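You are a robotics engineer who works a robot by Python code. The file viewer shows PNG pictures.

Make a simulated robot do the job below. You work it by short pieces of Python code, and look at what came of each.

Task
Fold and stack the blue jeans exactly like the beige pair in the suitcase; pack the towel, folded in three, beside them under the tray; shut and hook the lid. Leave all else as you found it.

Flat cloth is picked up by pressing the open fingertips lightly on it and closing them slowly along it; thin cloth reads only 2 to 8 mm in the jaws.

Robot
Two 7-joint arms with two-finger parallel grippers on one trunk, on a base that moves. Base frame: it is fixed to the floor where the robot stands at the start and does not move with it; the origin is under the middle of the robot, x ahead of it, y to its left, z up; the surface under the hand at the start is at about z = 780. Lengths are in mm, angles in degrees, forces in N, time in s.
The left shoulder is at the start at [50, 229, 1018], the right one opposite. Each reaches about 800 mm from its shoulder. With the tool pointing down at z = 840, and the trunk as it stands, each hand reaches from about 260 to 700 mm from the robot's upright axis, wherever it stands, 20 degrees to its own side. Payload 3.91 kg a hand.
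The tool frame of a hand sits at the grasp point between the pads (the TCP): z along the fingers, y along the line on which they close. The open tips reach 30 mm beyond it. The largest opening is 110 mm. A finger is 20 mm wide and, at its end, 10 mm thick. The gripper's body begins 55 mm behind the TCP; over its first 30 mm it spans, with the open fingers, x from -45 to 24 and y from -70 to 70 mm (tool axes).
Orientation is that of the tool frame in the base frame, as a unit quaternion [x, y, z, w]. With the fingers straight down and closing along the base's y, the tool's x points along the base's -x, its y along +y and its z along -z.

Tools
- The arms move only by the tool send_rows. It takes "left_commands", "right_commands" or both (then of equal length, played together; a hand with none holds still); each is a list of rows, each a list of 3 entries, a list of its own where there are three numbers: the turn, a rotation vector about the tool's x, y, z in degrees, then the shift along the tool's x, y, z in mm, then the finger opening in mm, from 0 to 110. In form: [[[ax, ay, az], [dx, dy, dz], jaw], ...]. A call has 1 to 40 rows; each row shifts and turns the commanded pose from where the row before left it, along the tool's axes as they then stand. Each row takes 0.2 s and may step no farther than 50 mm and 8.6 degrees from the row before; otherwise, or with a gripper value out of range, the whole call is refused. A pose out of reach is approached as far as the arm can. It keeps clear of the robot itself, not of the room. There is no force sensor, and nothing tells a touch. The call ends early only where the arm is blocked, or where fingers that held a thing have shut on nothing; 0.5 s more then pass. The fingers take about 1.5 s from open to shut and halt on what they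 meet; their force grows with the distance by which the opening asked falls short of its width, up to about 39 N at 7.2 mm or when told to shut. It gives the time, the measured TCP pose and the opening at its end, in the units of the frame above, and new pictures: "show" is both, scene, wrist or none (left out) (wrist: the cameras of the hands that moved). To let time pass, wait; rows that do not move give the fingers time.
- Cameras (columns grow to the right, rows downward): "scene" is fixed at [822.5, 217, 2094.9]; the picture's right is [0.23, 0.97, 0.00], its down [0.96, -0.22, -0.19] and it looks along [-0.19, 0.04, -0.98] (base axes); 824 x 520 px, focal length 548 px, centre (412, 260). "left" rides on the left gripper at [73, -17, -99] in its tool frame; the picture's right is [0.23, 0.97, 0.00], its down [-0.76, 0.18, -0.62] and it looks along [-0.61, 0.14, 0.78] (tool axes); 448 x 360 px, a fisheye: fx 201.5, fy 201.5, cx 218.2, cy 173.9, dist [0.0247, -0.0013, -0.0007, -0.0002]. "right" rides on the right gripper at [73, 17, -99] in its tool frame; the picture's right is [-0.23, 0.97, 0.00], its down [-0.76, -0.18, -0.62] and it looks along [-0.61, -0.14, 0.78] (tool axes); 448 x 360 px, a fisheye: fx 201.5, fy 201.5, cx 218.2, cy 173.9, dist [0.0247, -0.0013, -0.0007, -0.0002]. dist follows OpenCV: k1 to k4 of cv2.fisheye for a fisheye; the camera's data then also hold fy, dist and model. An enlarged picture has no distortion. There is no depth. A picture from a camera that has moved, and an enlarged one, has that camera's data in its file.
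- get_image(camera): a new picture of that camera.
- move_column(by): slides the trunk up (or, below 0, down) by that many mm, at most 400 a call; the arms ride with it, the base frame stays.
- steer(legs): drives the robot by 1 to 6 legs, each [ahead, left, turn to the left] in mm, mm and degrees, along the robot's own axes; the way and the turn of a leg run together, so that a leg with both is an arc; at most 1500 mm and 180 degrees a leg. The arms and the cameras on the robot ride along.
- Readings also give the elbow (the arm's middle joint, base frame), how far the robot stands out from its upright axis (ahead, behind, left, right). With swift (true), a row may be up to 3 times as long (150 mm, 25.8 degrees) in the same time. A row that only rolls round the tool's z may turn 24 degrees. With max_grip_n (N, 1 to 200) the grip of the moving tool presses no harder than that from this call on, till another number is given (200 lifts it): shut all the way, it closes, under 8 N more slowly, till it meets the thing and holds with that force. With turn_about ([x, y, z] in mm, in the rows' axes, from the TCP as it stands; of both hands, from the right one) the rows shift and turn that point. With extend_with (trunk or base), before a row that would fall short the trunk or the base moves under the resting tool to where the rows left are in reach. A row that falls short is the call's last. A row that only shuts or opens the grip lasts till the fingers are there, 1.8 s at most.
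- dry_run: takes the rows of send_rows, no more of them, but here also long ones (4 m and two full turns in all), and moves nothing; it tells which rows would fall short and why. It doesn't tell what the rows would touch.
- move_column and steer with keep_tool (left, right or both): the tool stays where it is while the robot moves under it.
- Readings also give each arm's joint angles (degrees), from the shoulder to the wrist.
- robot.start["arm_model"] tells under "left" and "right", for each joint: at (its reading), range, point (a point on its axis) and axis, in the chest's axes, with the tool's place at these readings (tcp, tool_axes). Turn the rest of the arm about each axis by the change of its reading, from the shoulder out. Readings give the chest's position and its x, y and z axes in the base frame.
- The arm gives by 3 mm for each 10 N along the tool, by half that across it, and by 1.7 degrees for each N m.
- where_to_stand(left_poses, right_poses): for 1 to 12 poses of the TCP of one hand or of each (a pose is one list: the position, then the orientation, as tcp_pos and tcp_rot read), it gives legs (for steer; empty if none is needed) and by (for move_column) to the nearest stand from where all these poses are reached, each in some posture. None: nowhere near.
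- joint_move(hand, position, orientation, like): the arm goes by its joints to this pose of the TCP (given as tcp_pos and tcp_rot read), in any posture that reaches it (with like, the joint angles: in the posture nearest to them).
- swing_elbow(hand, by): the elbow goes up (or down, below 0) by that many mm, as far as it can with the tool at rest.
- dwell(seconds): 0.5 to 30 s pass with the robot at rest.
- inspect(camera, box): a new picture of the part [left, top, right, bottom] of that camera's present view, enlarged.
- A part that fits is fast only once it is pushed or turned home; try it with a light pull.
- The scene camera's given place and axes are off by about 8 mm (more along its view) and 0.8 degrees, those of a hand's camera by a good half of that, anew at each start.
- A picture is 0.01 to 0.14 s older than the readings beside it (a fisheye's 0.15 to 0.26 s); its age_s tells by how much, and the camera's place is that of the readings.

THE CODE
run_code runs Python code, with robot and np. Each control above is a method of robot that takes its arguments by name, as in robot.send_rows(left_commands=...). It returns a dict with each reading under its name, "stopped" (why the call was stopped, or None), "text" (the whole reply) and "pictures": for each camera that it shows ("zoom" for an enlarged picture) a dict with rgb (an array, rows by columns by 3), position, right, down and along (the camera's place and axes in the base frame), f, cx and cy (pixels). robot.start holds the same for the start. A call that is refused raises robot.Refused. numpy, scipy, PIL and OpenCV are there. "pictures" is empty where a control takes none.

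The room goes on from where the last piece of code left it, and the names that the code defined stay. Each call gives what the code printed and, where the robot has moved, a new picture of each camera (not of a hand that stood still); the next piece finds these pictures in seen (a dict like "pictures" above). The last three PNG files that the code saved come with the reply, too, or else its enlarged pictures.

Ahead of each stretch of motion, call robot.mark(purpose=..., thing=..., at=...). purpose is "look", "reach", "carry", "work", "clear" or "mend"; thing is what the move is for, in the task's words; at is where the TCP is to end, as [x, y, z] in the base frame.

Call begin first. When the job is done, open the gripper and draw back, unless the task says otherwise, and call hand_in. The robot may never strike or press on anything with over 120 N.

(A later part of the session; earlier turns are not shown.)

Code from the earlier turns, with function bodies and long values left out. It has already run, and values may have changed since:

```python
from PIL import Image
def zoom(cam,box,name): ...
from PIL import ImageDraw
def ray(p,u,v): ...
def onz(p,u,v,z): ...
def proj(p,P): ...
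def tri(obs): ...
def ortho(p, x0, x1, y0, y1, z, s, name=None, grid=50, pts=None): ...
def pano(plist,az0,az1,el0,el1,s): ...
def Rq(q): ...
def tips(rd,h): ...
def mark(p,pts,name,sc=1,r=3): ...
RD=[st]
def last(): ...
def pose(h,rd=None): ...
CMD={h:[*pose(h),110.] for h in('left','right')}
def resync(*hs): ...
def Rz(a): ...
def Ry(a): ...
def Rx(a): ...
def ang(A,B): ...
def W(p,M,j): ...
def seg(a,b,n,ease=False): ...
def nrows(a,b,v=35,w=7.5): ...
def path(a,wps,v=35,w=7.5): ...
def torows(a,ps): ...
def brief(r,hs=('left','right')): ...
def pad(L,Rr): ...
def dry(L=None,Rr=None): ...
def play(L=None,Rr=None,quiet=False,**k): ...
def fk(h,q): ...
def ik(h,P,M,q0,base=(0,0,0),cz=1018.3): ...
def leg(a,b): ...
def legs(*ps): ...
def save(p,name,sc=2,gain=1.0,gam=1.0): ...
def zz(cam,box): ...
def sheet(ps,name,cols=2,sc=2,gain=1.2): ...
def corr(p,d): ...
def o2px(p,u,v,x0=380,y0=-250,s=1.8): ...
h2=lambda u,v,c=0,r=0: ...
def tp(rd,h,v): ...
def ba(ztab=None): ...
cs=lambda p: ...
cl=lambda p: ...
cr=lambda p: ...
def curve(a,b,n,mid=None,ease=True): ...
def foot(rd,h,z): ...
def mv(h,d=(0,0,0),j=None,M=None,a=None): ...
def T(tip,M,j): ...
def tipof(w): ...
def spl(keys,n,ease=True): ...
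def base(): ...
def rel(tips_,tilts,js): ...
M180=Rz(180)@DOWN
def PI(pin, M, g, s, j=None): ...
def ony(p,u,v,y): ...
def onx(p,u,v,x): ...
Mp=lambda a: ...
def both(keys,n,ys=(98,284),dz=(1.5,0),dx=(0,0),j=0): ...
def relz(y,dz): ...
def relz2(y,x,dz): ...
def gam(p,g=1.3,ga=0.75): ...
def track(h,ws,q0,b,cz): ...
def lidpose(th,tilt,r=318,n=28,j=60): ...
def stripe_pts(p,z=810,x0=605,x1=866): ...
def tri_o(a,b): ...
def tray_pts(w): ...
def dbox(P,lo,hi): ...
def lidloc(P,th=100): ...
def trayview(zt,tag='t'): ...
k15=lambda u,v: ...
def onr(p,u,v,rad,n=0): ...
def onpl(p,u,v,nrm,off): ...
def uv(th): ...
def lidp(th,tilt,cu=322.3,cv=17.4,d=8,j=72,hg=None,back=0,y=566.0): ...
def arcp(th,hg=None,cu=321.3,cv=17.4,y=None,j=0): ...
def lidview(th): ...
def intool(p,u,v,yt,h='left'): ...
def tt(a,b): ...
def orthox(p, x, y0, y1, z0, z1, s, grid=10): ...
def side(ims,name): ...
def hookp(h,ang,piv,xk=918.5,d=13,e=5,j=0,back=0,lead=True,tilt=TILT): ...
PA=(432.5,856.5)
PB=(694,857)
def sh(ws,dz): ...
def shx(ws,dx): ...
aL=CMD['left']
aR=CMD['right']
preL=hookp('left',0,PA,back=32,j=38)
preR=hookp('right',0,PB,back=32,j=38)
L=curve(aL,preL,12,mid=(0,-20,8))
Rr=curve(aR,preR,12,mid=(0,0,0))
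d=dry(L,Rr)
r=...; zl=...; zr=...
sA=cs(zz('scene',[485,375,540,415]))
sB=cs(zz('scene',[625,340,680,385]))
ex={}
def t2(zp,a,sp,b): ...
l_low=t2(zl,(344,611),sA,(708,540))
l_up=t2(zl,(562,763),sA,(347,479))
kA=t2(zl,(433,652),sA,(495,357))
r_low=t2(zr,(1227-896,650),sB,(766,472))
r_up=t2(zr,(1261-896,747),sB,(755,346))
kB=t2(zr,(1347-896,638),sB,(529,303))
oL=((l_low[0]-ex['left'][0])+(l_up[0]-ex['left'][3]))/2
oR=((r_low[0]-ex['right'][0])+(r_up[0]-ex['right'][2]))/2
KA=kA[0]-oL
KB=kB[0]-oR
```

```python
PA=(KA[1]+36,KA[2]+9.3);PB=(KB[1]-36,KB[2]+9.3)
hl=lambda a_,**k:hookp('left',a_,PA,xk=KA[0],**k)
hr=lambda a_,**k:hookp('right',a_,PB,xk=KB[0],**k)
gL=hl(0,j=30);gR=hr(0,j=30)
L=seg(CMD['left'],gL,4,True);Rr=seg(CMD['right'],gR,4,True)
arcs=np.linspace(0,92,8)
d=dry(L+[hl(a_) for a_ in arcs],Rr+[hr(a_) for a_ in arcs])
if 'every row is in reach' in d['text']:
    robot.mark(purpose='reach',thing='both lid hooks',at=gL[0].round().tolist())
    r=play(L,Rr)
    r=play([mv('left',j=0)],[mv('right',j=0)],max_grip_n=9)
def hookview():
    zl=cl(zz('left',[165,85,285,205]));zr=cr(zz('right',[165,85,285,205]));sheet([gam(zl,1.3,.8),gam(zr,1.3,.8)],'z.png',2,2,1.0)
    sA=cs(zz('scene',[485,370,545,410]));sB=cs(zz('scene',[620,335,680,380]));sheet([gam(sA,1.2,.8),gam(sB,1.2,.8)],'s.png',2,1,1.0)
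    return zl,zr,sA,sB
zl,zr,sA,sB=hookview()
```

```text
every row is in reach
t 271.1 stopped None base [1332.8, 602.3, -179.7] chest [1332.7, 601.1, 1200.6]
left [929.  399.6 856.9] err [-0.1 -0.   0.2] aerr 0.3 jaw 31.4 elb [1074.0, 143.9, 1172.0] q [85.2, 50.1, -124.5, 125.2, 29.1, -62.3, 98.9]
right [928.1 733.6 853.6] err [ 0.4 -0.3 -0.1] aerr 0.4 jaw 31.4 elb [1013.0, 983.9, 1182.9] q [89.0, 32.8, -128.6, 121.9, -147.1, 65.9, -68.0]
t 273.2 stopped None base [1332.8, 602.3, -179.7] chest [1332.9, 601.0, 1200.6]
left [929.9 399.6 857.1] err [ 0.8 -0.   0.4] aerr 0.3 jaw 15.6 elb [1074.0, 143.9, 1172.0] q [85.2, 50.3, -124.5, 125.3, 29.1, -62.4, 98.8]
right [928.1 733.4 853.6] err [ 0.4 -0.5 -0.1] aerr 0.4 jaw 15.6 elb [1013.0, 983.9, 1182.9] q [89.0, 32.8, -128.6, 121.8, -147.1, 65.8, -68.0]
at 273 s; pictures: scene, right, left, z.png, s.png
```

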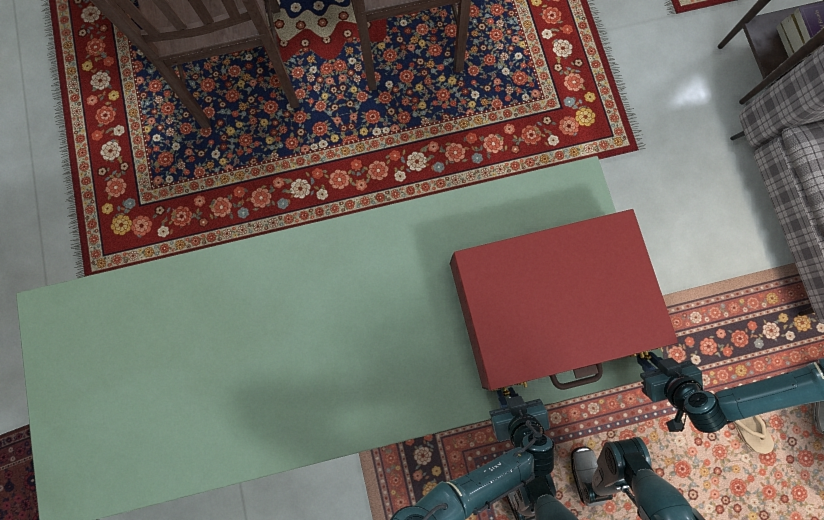

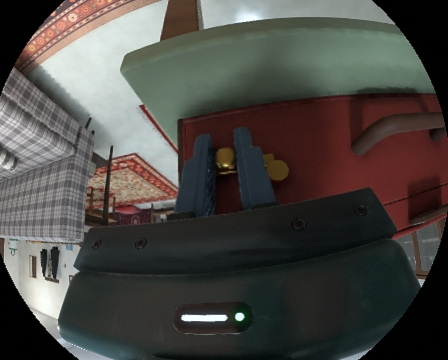

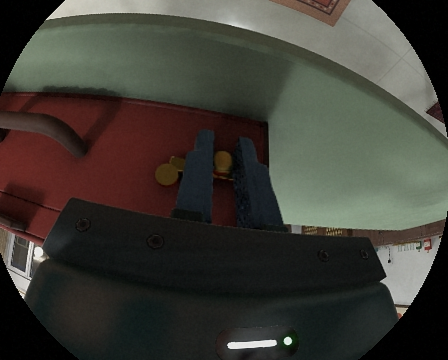

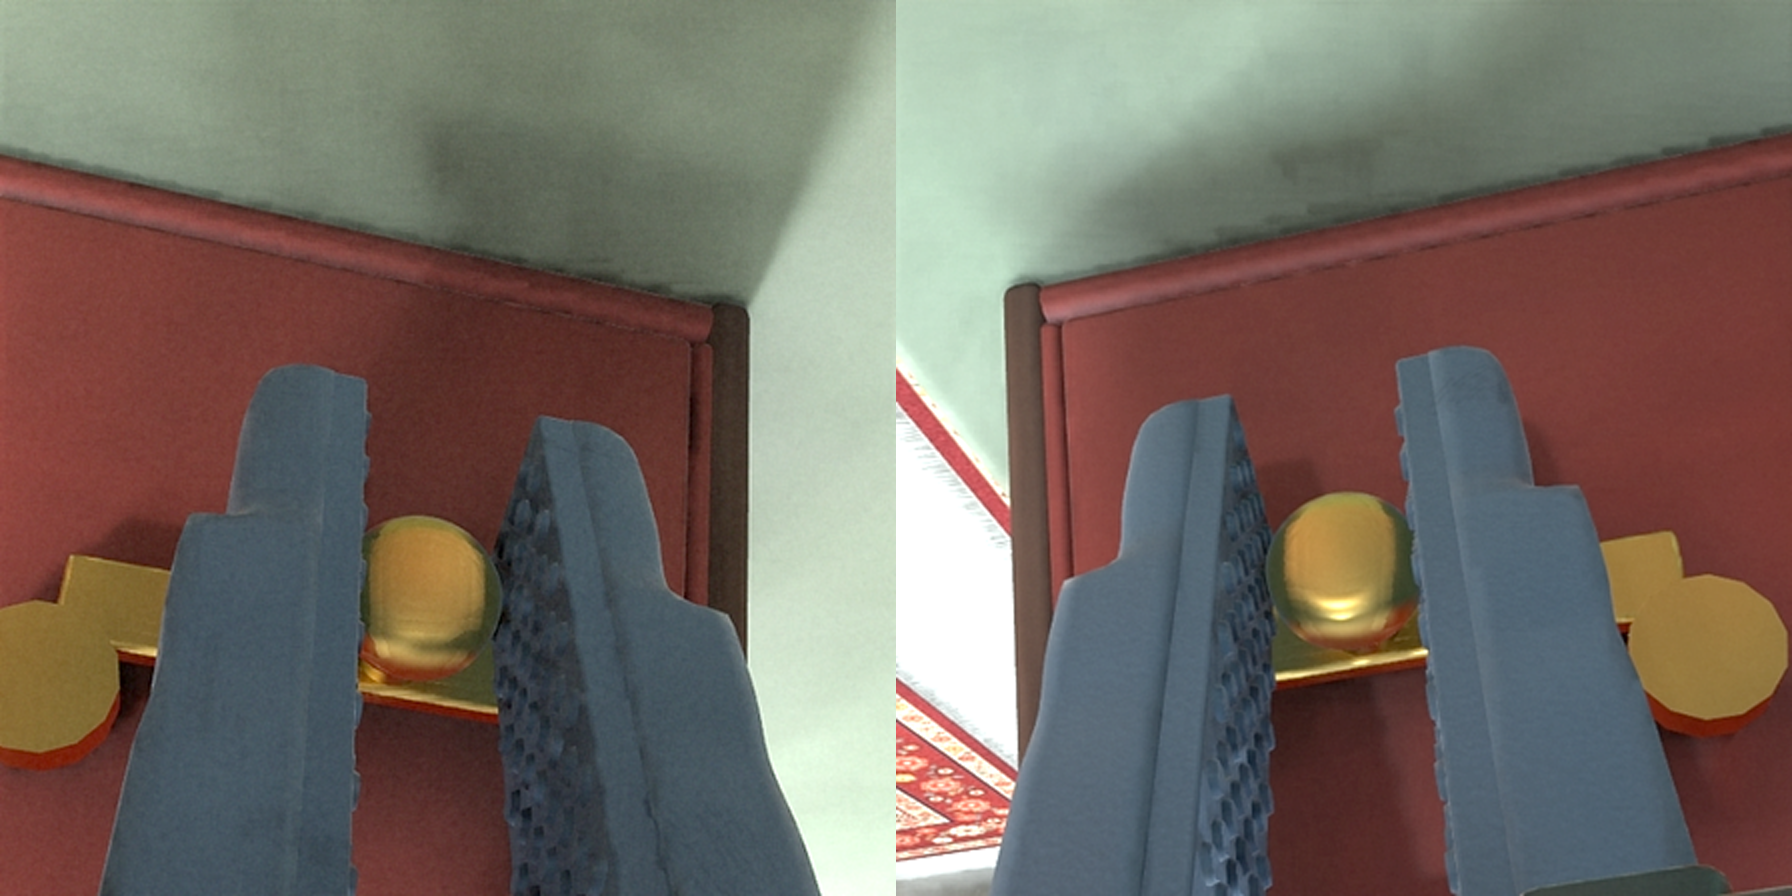

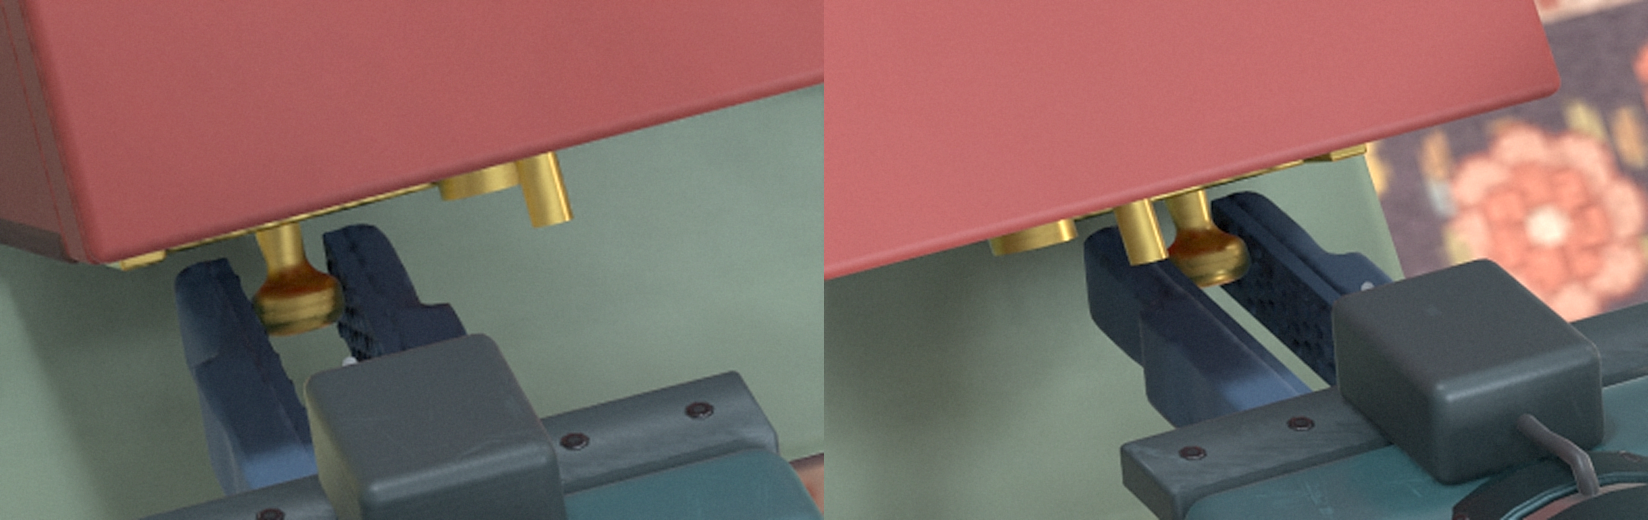

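```python
robot.mark(purpose='work',thing='both lid hooks',at=hl(90)[0].round().tolist())
an=spl([[0],[68]],9)[:,0]
r=play([hl(a_) for a_ in an],[hr(a_) for a_ in an])
zl,zr,sA,sB=hookview()
```

```text
t 275.5 stopped None base [1332.8, 602.3, -179.7] chest [1333.3, 601.5, 1201.5]
left [929.  411.2 900.7] err [-0.1 -2.3  0.8] aerr 0.7 jaw 15.6 elb [1070.1, 145.9, 1195.0] q [91.1, 49.8, -122.4, 129.6, 36.2, -66.8, 97.9]
right [928.4 722.2 897.5] err [0.7 2.2 0.7] aerr 0.5 jaw 15.6 elb [1012.1, 982.0, 1210.1] q [94.2, 32.3, -125.1, 125.7, -139.8, 69.4, -69.4]
at 275 s; pictures: scene, right, left, z.png, s.png
```

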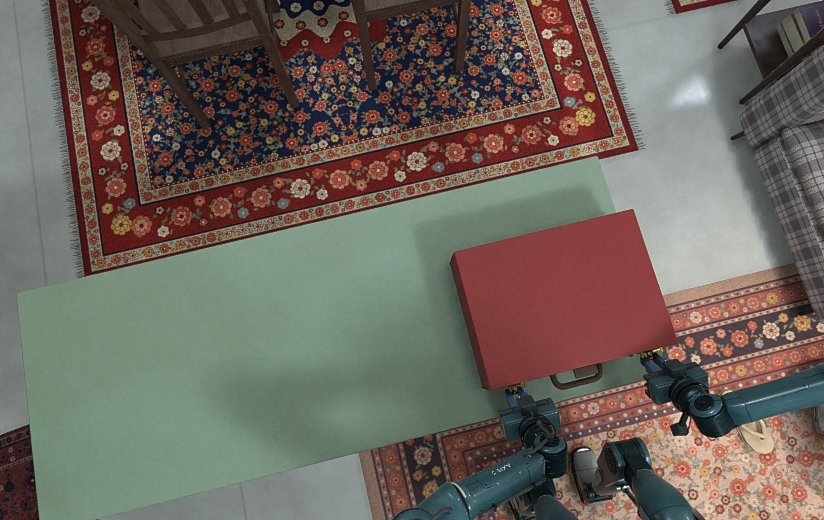

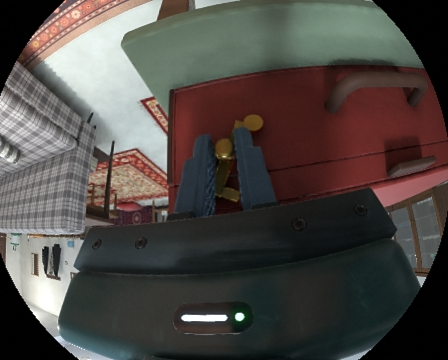

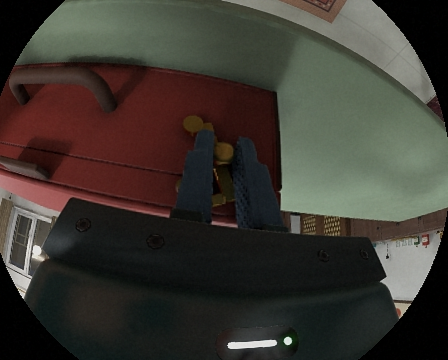

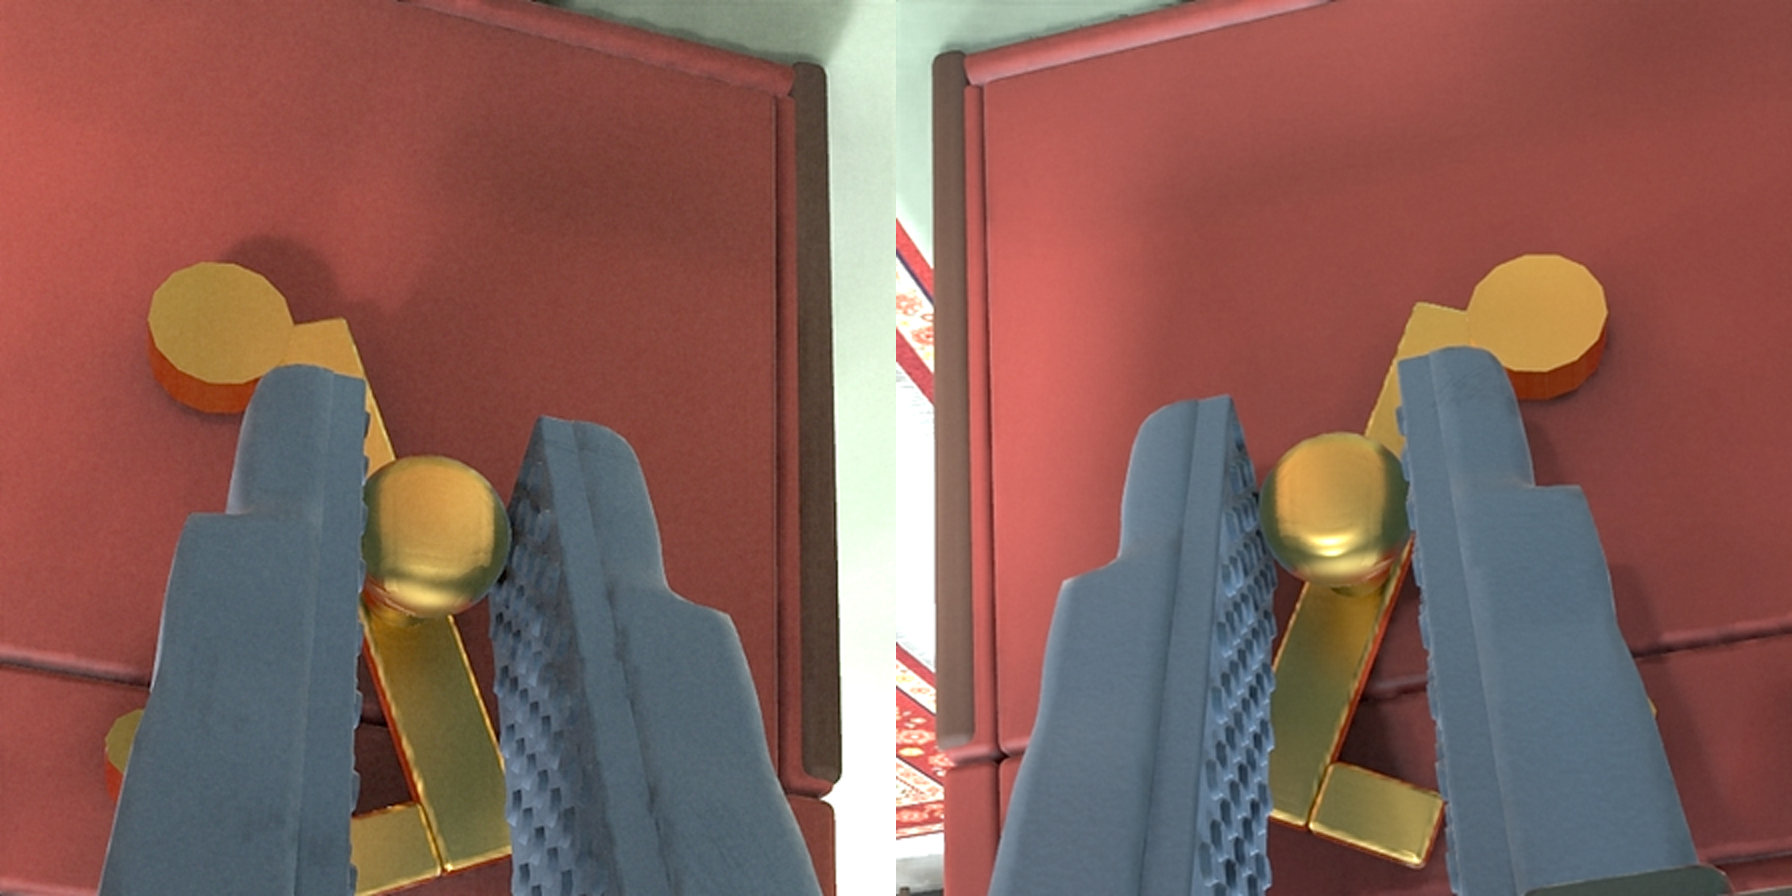

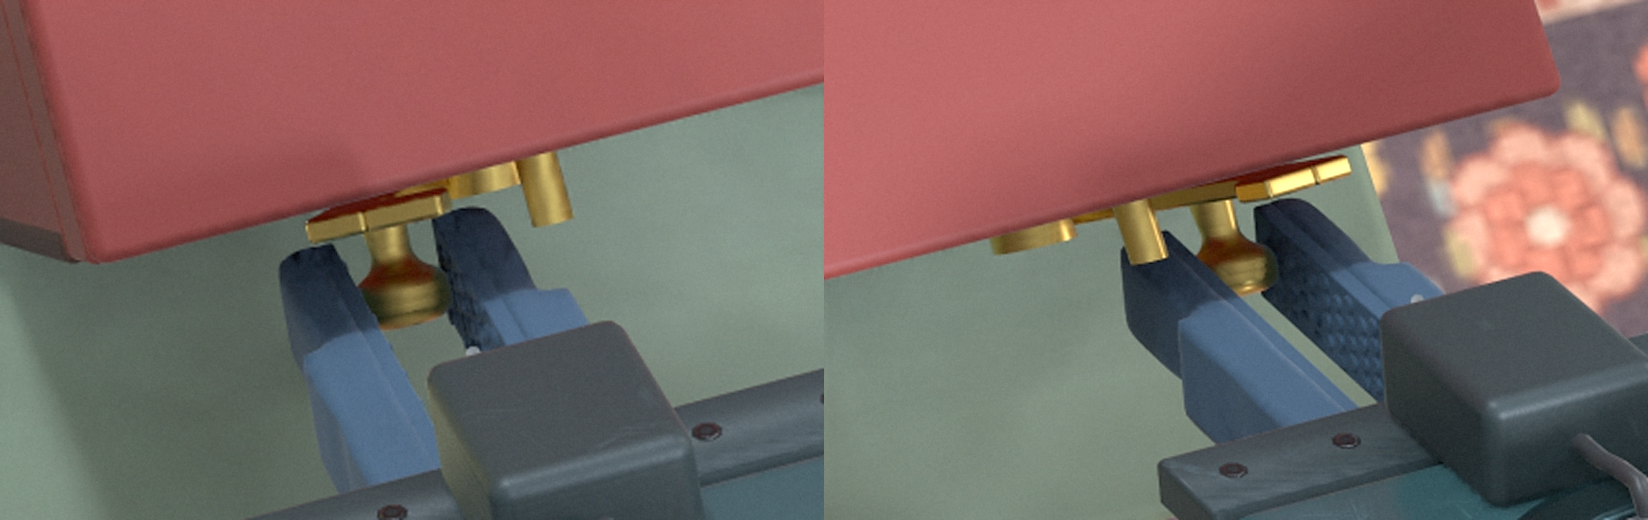

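```python
an=[72,78,84,89,93,96,97.5]
r=play([hl(a_) for a_ in an],[hr(a_) for a_ in an])
zl=cl(zz('left',[165,105,285,225]));zr=cr(zz('right',[165,105,285,225]));sheet([gam(zl,1.3,.8),gam(zr,1.3,.8)],'z.png',2,2,1.0)
sA=cs(zz('scene',[485,370,545,410]));sB=cs(zz('scene',[620,335,680,380]));sheet([gam(sA,1.2,.8),gam(sB,1.2,.8)],'s.png',2,1,1.0)
side([ortho(gam(sA,1.2,.8),890,930,400,465,916,10,None,grid=5),ortho(gam(sB,1.2,.8),890,930,665,730,916,10,None,grid=5)],'so.png')
```

```text
t 277.2 stopped None base [1332.9, 602.2, -179.7] chest [1333.1, 601.1, 1201.4]
left [928.6 424.7 905.5] err [-0.5 -6.4 -0.5] aerr 1.2 jaw 15.6 elb [1059.0, 158.0, 1193.9] q [90.8, 46.8, -120.7, 129.4, 38.0, -69.5, 99.5]
right [928.4 707.6 903.1] err [0.7 5.1 0.2] aerr 1.1 jaw 15.6 elb [1004.0, 968.0, 1211.1] q [94.2, 29.5, -123.5, 124.9, -137.4, 71.3, -68.6]
at 277 s; pictures: scene, right, left, z.png, s.png, so.png
```

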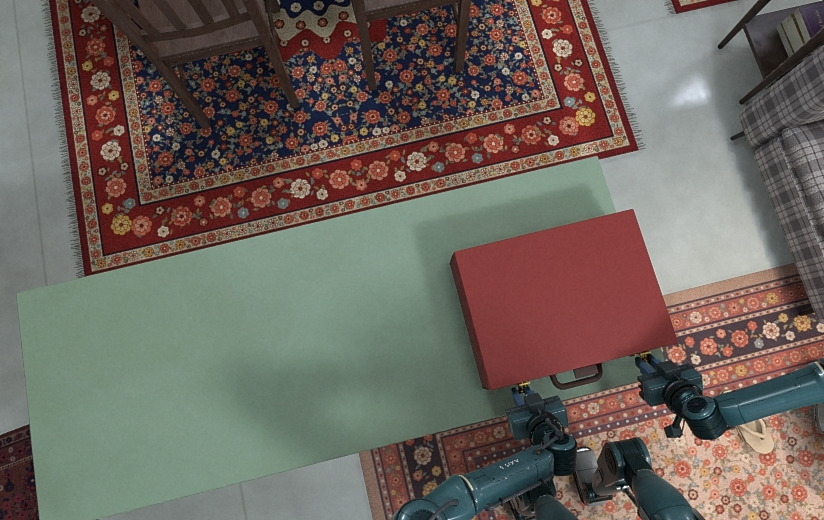

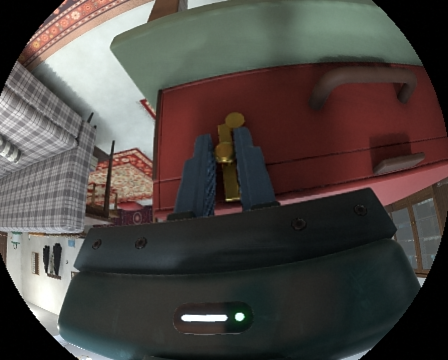

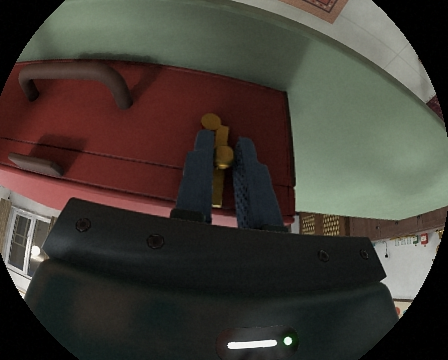

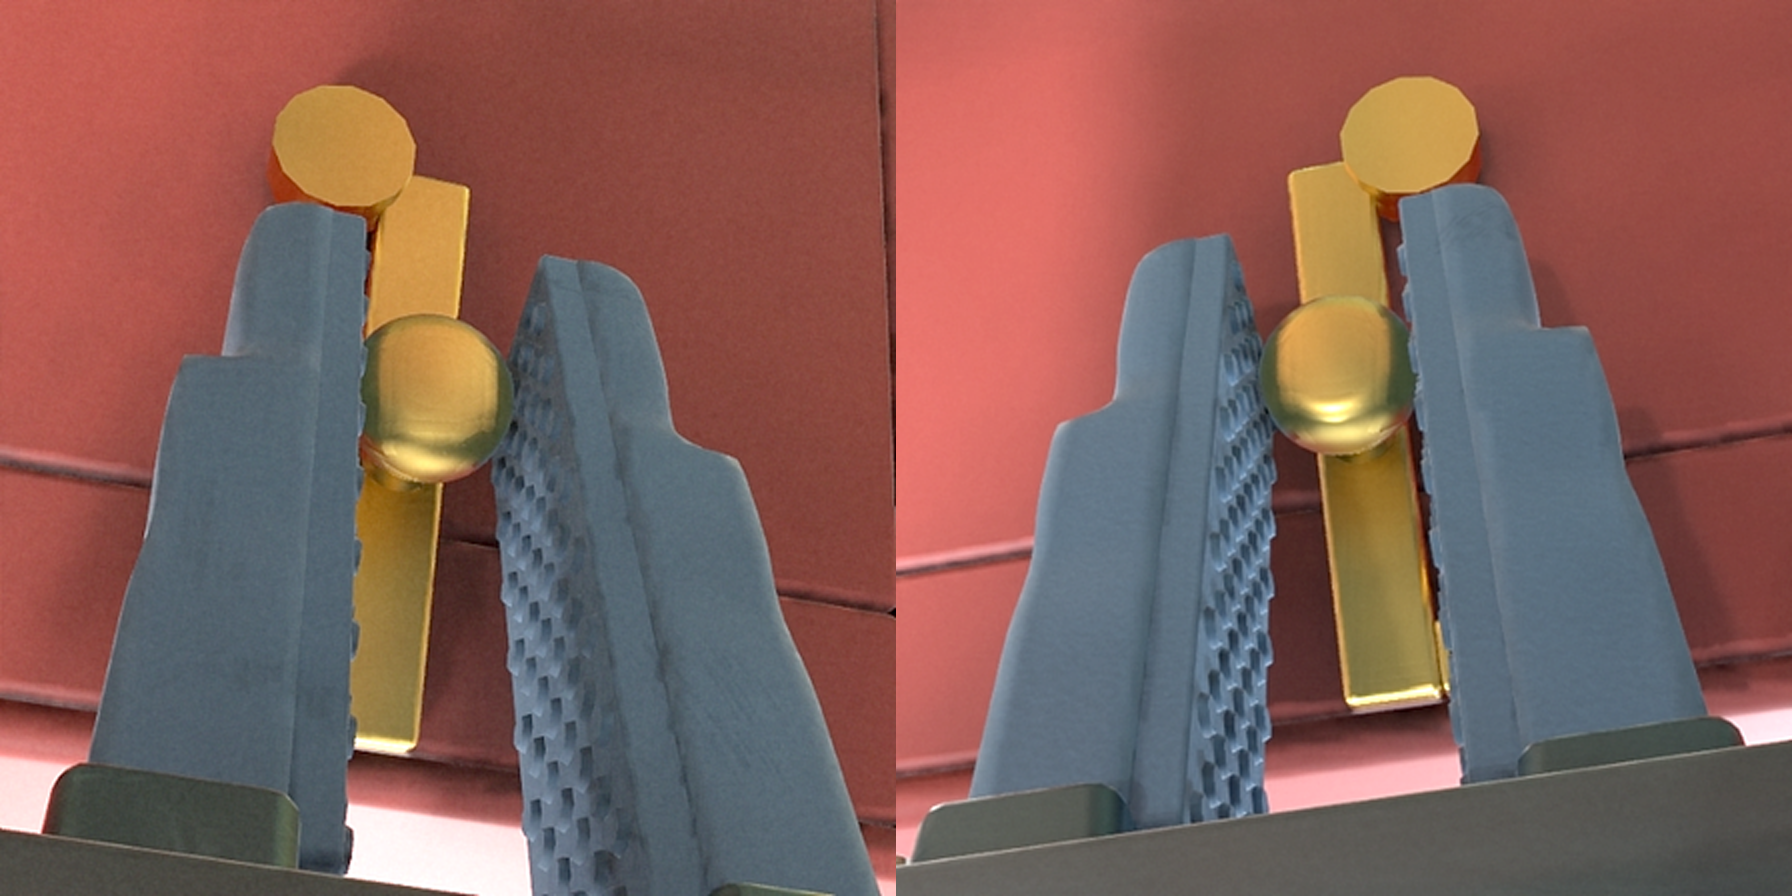

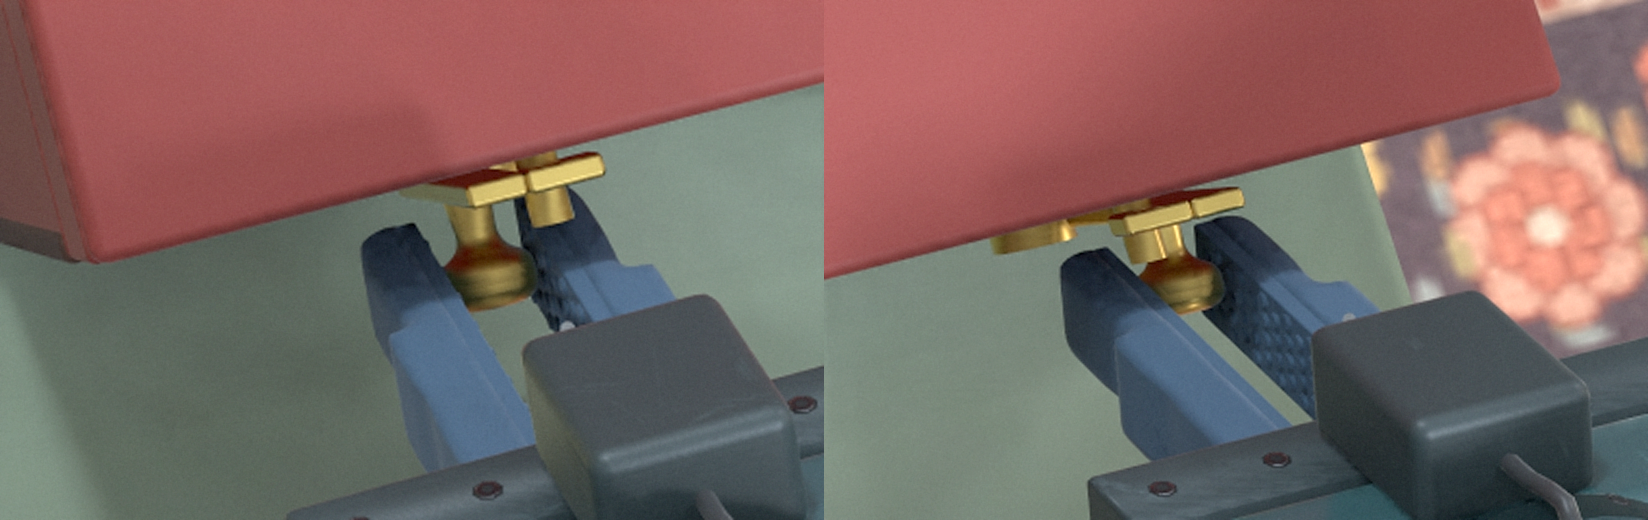

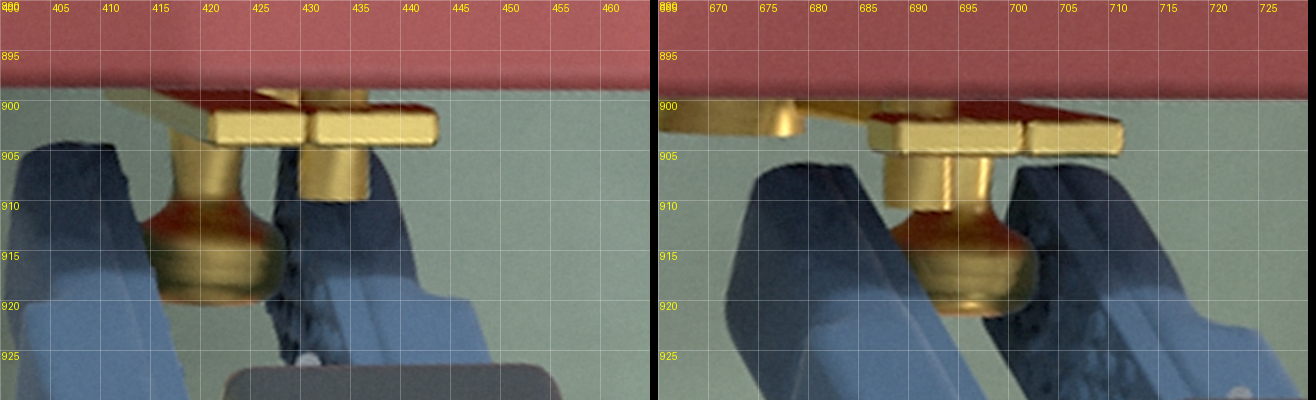

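```python
aL=CMD['left'];aR=CMD['right']
oL=W(aL[0],aL[1],36);oR=W(aR[0],aR[1],36)
eL=W(aL[0]+[70,-12,35],Ry(22)@M180,50);eR=W(aR[0]+[70,12,35],Ry(22)@M180,50)
L=[oL]+curve(oL,eL,7,mid=(6,-3,0));Rr=[oR]+curve(oR,eR,7,mid=(6,3,0))
d=dry(L,Rr)
if 'every row is in reach' in d['text']:
    robot.mark(purpose='clear',thing='both lid hooks',at=eL[0].round().tolist())
    r=play(L,Rr)
    zl=cl(zz('left',[150,70,290,210]));zr=cr(zz('right',[150,70,290,210]));sheet([gam(zl,1.3,.8),gam(zr,1.3,.8)],'z.png',2,2,1.0)
    sA=cs(zz('scene',[485,370,545,410]));sB=cs(zz('scene',[620,335,680,380]))
    side([ortho(gam(sA,1.2,.8),890,930,400,465,916,10,None,grid=5),ortho(gam(sB,1.2,.8),890,930,665,730,916,10,None,grid=5)],'so.png')
    side([orthox(gam(zl,1.3),902,385,485,835,940,7),orthox(gam(zr,1.3),902,645,745,835,940,7)],'hk.png')
```

```text
every row is in reach
t 279.9 stopped None base [1332.8, 602.3, -179.7] chest [1332.6, 601.0, 1201.9]
left [998.3 419.4 940.9] err [-0.8  0.3 -0.1] aerr 0.4 jaw 50.2 elb [1082.0, 136.2, 1215.1] q [96.6, 52.8, -119.9, 142.5, 49.1, -74.0, 98.1]
right [998.6 714.7 937.7] err [ 0.9  0.2 -0.2] aerr 0.3 jaw 50.2 elb [1014.8, 985.0, 1235.0] q [99.3, 33.2, -120.9, 137.9, -126.6, 74.3, -67.1]
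at 280 s; pictures: scene, right, left, z.png, so.png, hk.png
```

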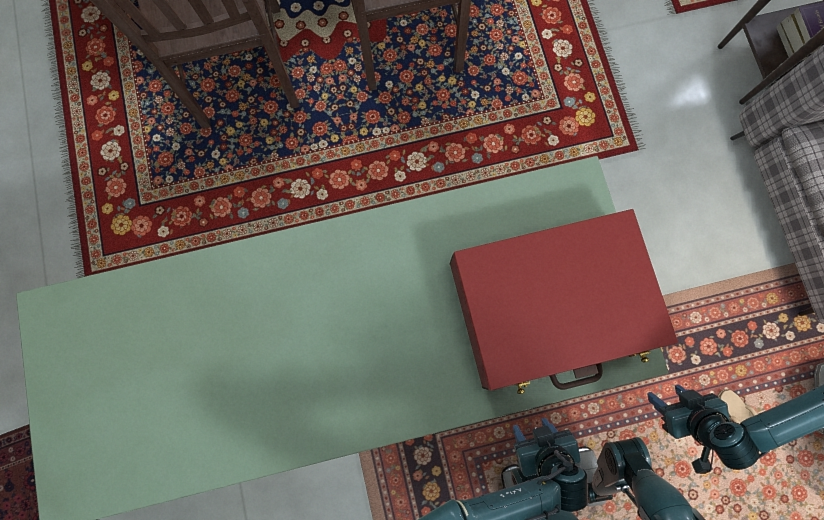

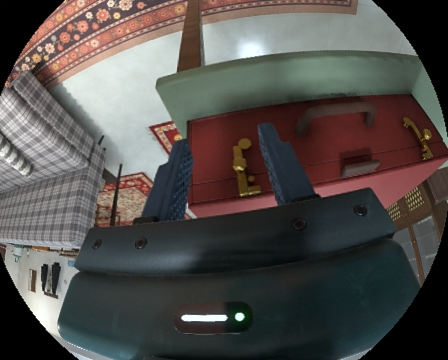

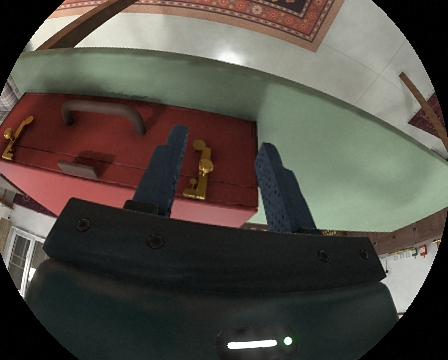

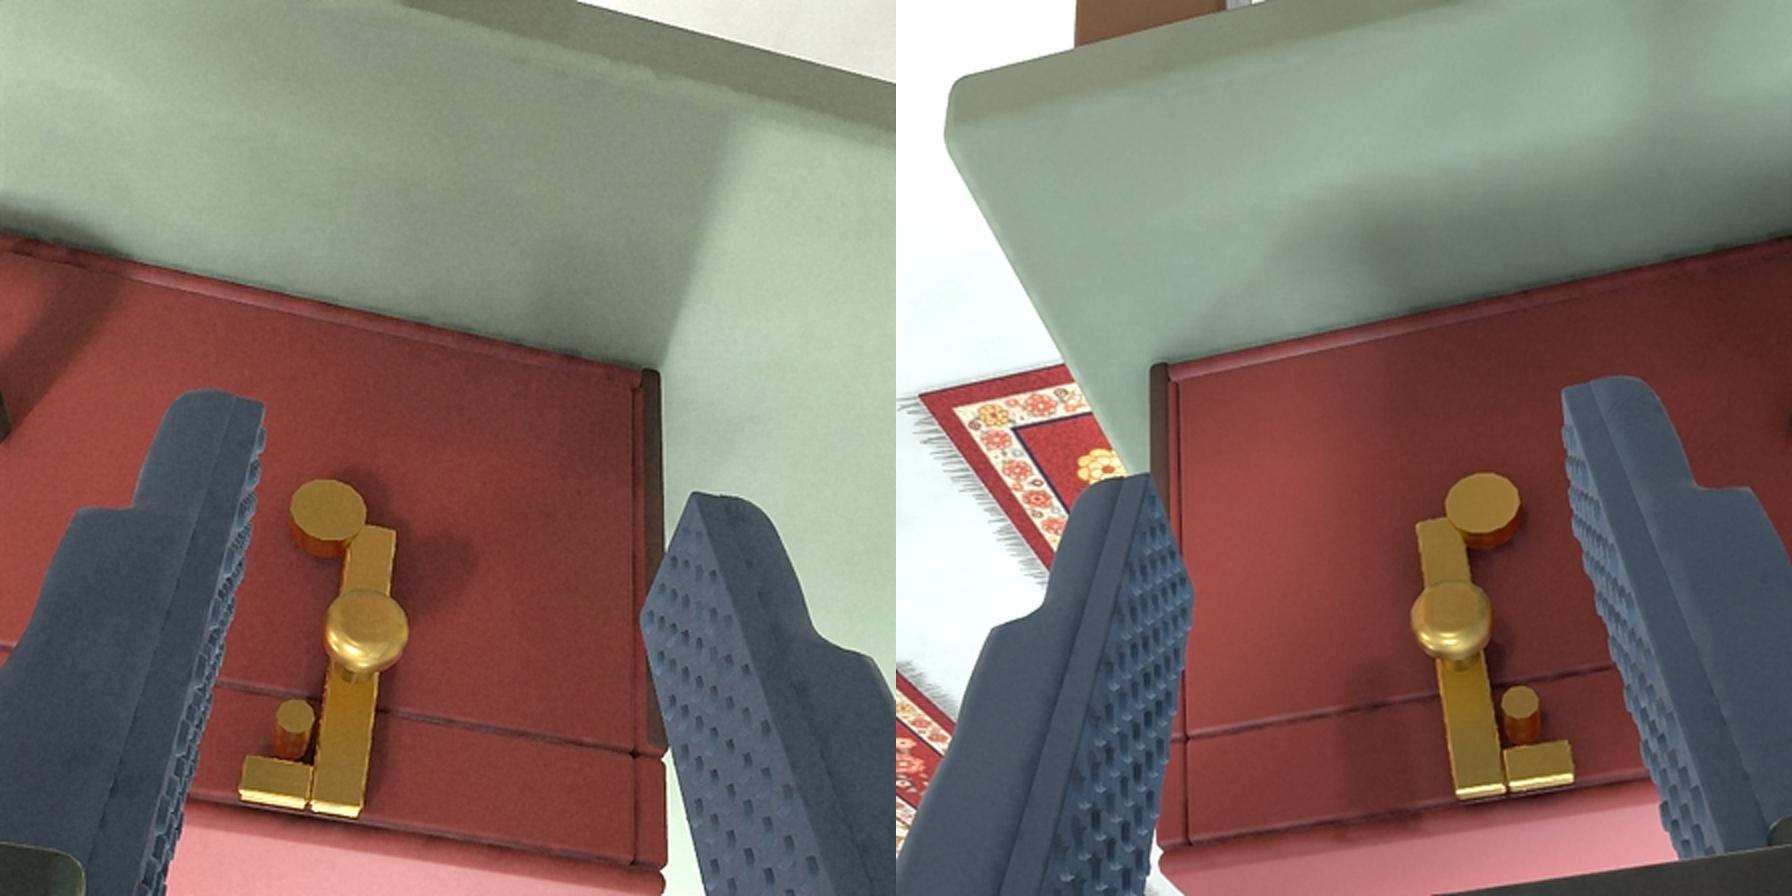

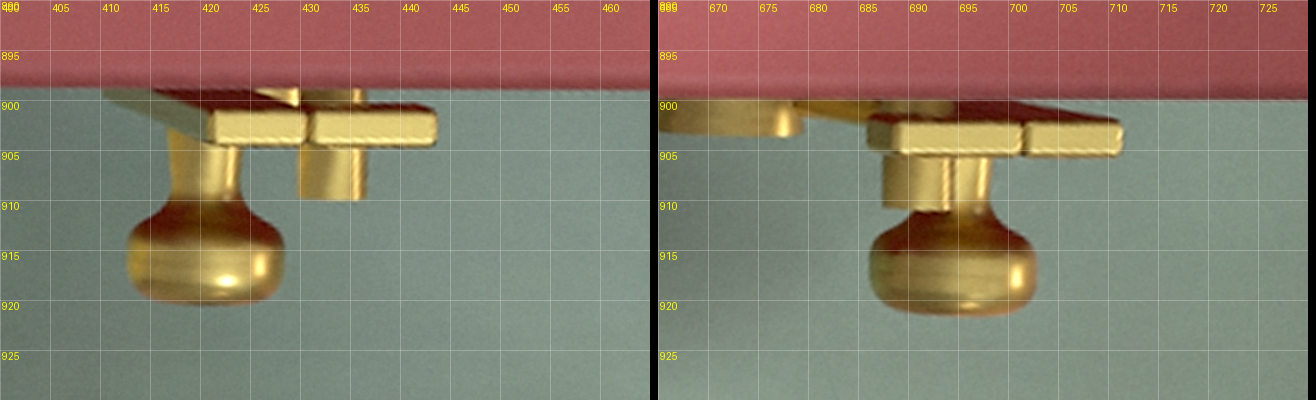

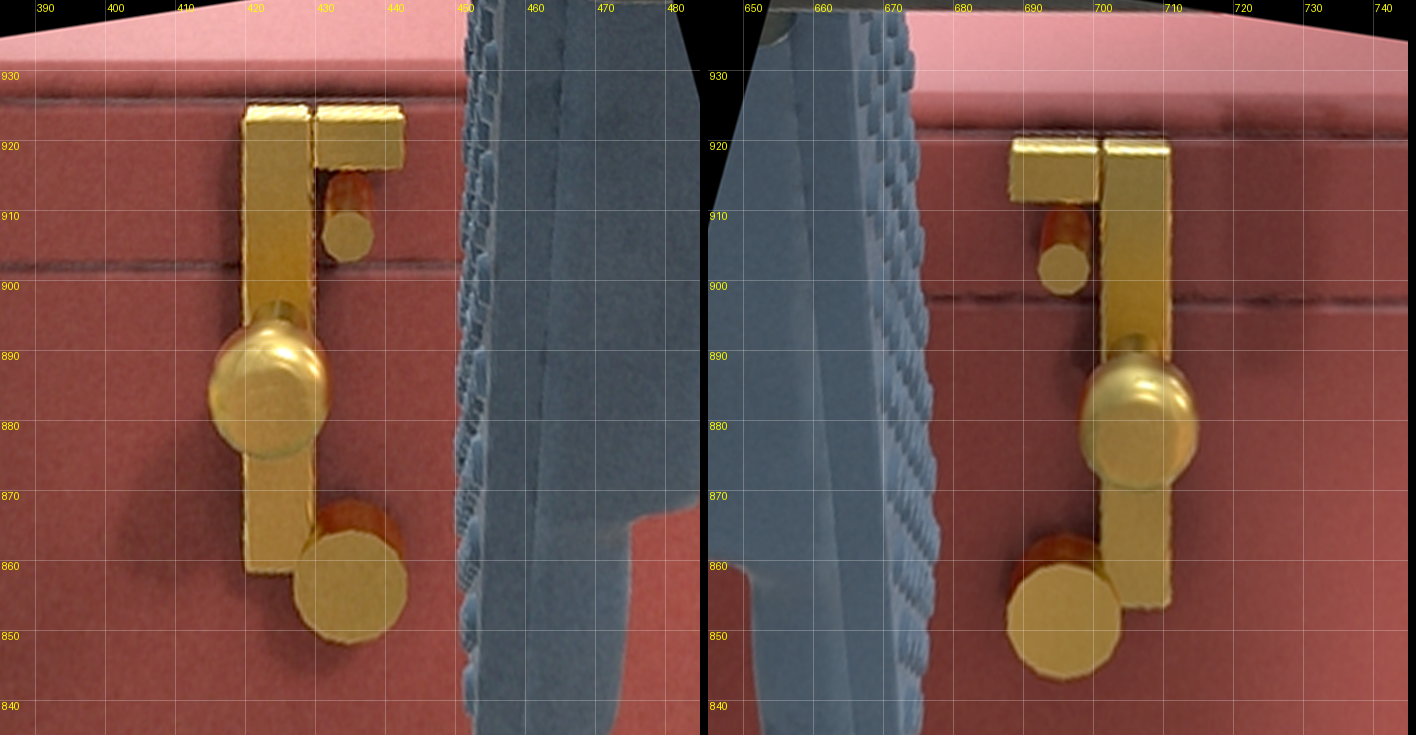

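```python
p0=robot.start['pictures']['scene'];p1=robot.get_image(camera='scene')['pictures']['scene']
sheet([p0,p1],'cmp.png',1,1.5,1.1)
```

```text
at 280 s; pictures: cmp.png
```

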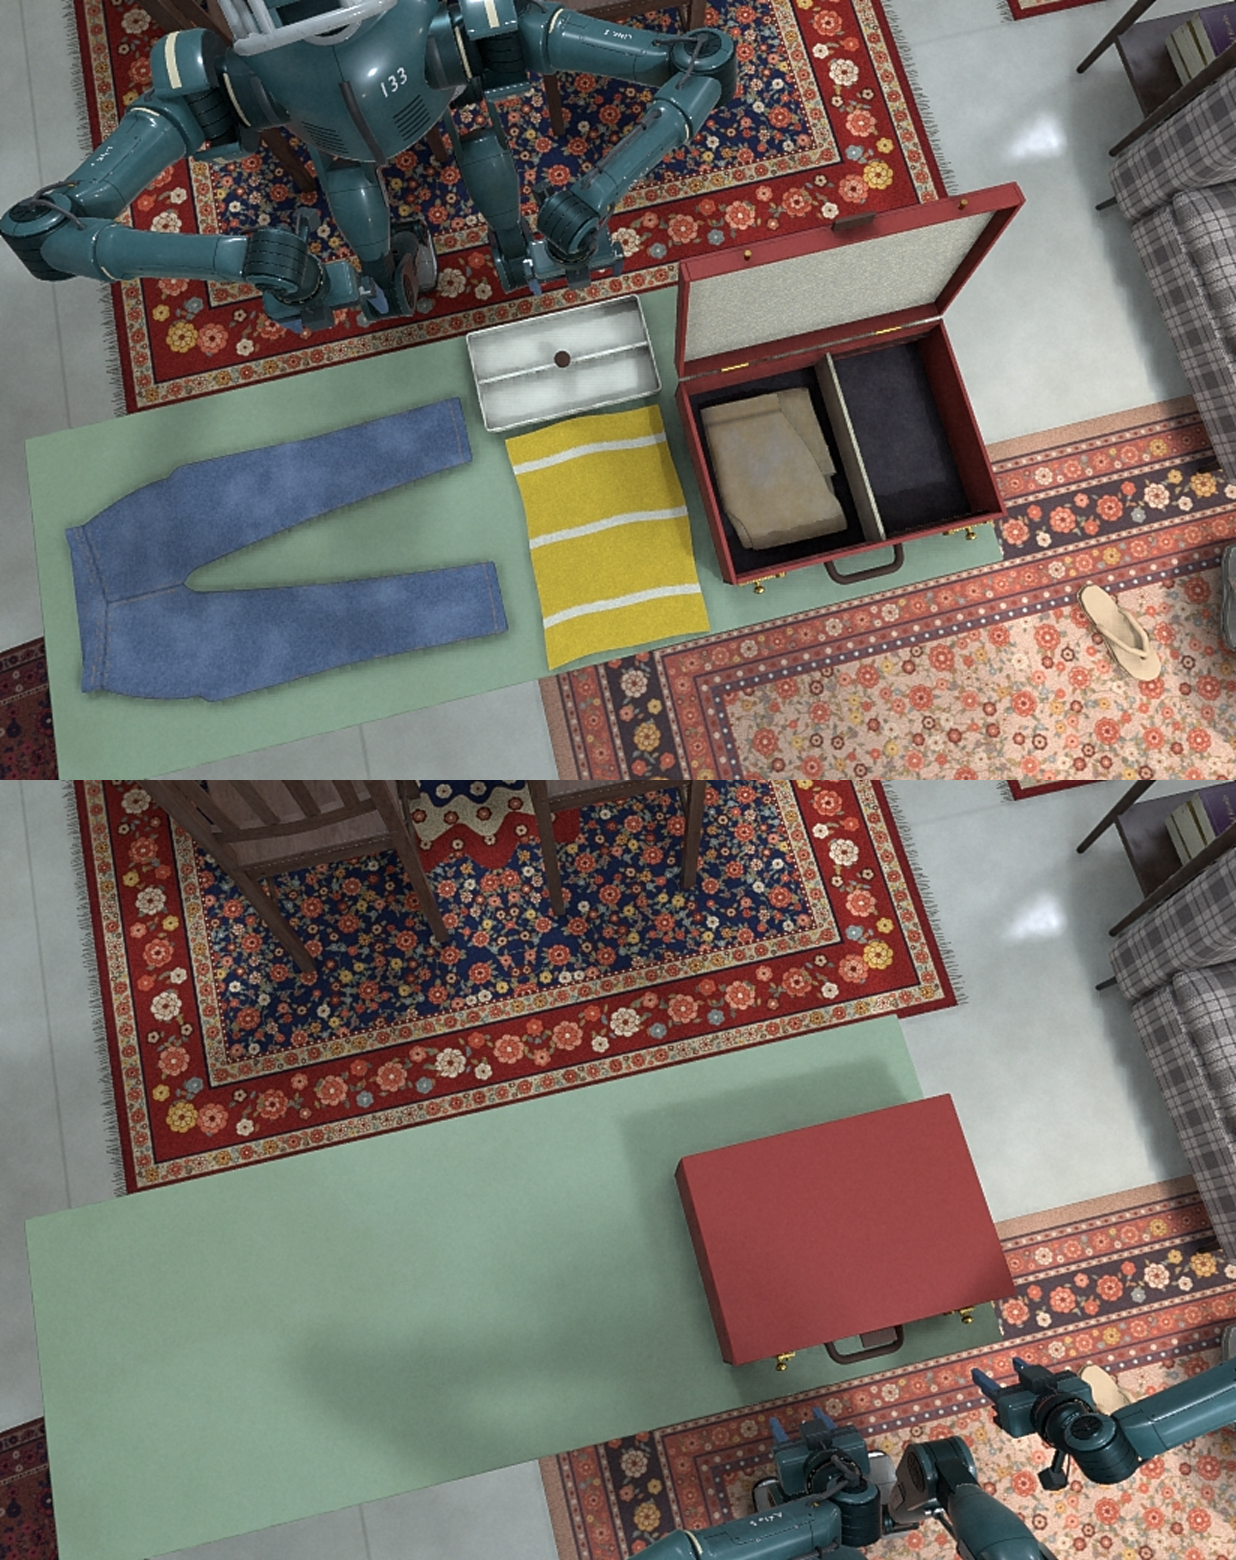

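Request:
hand_in()

```text
Handed in.
```

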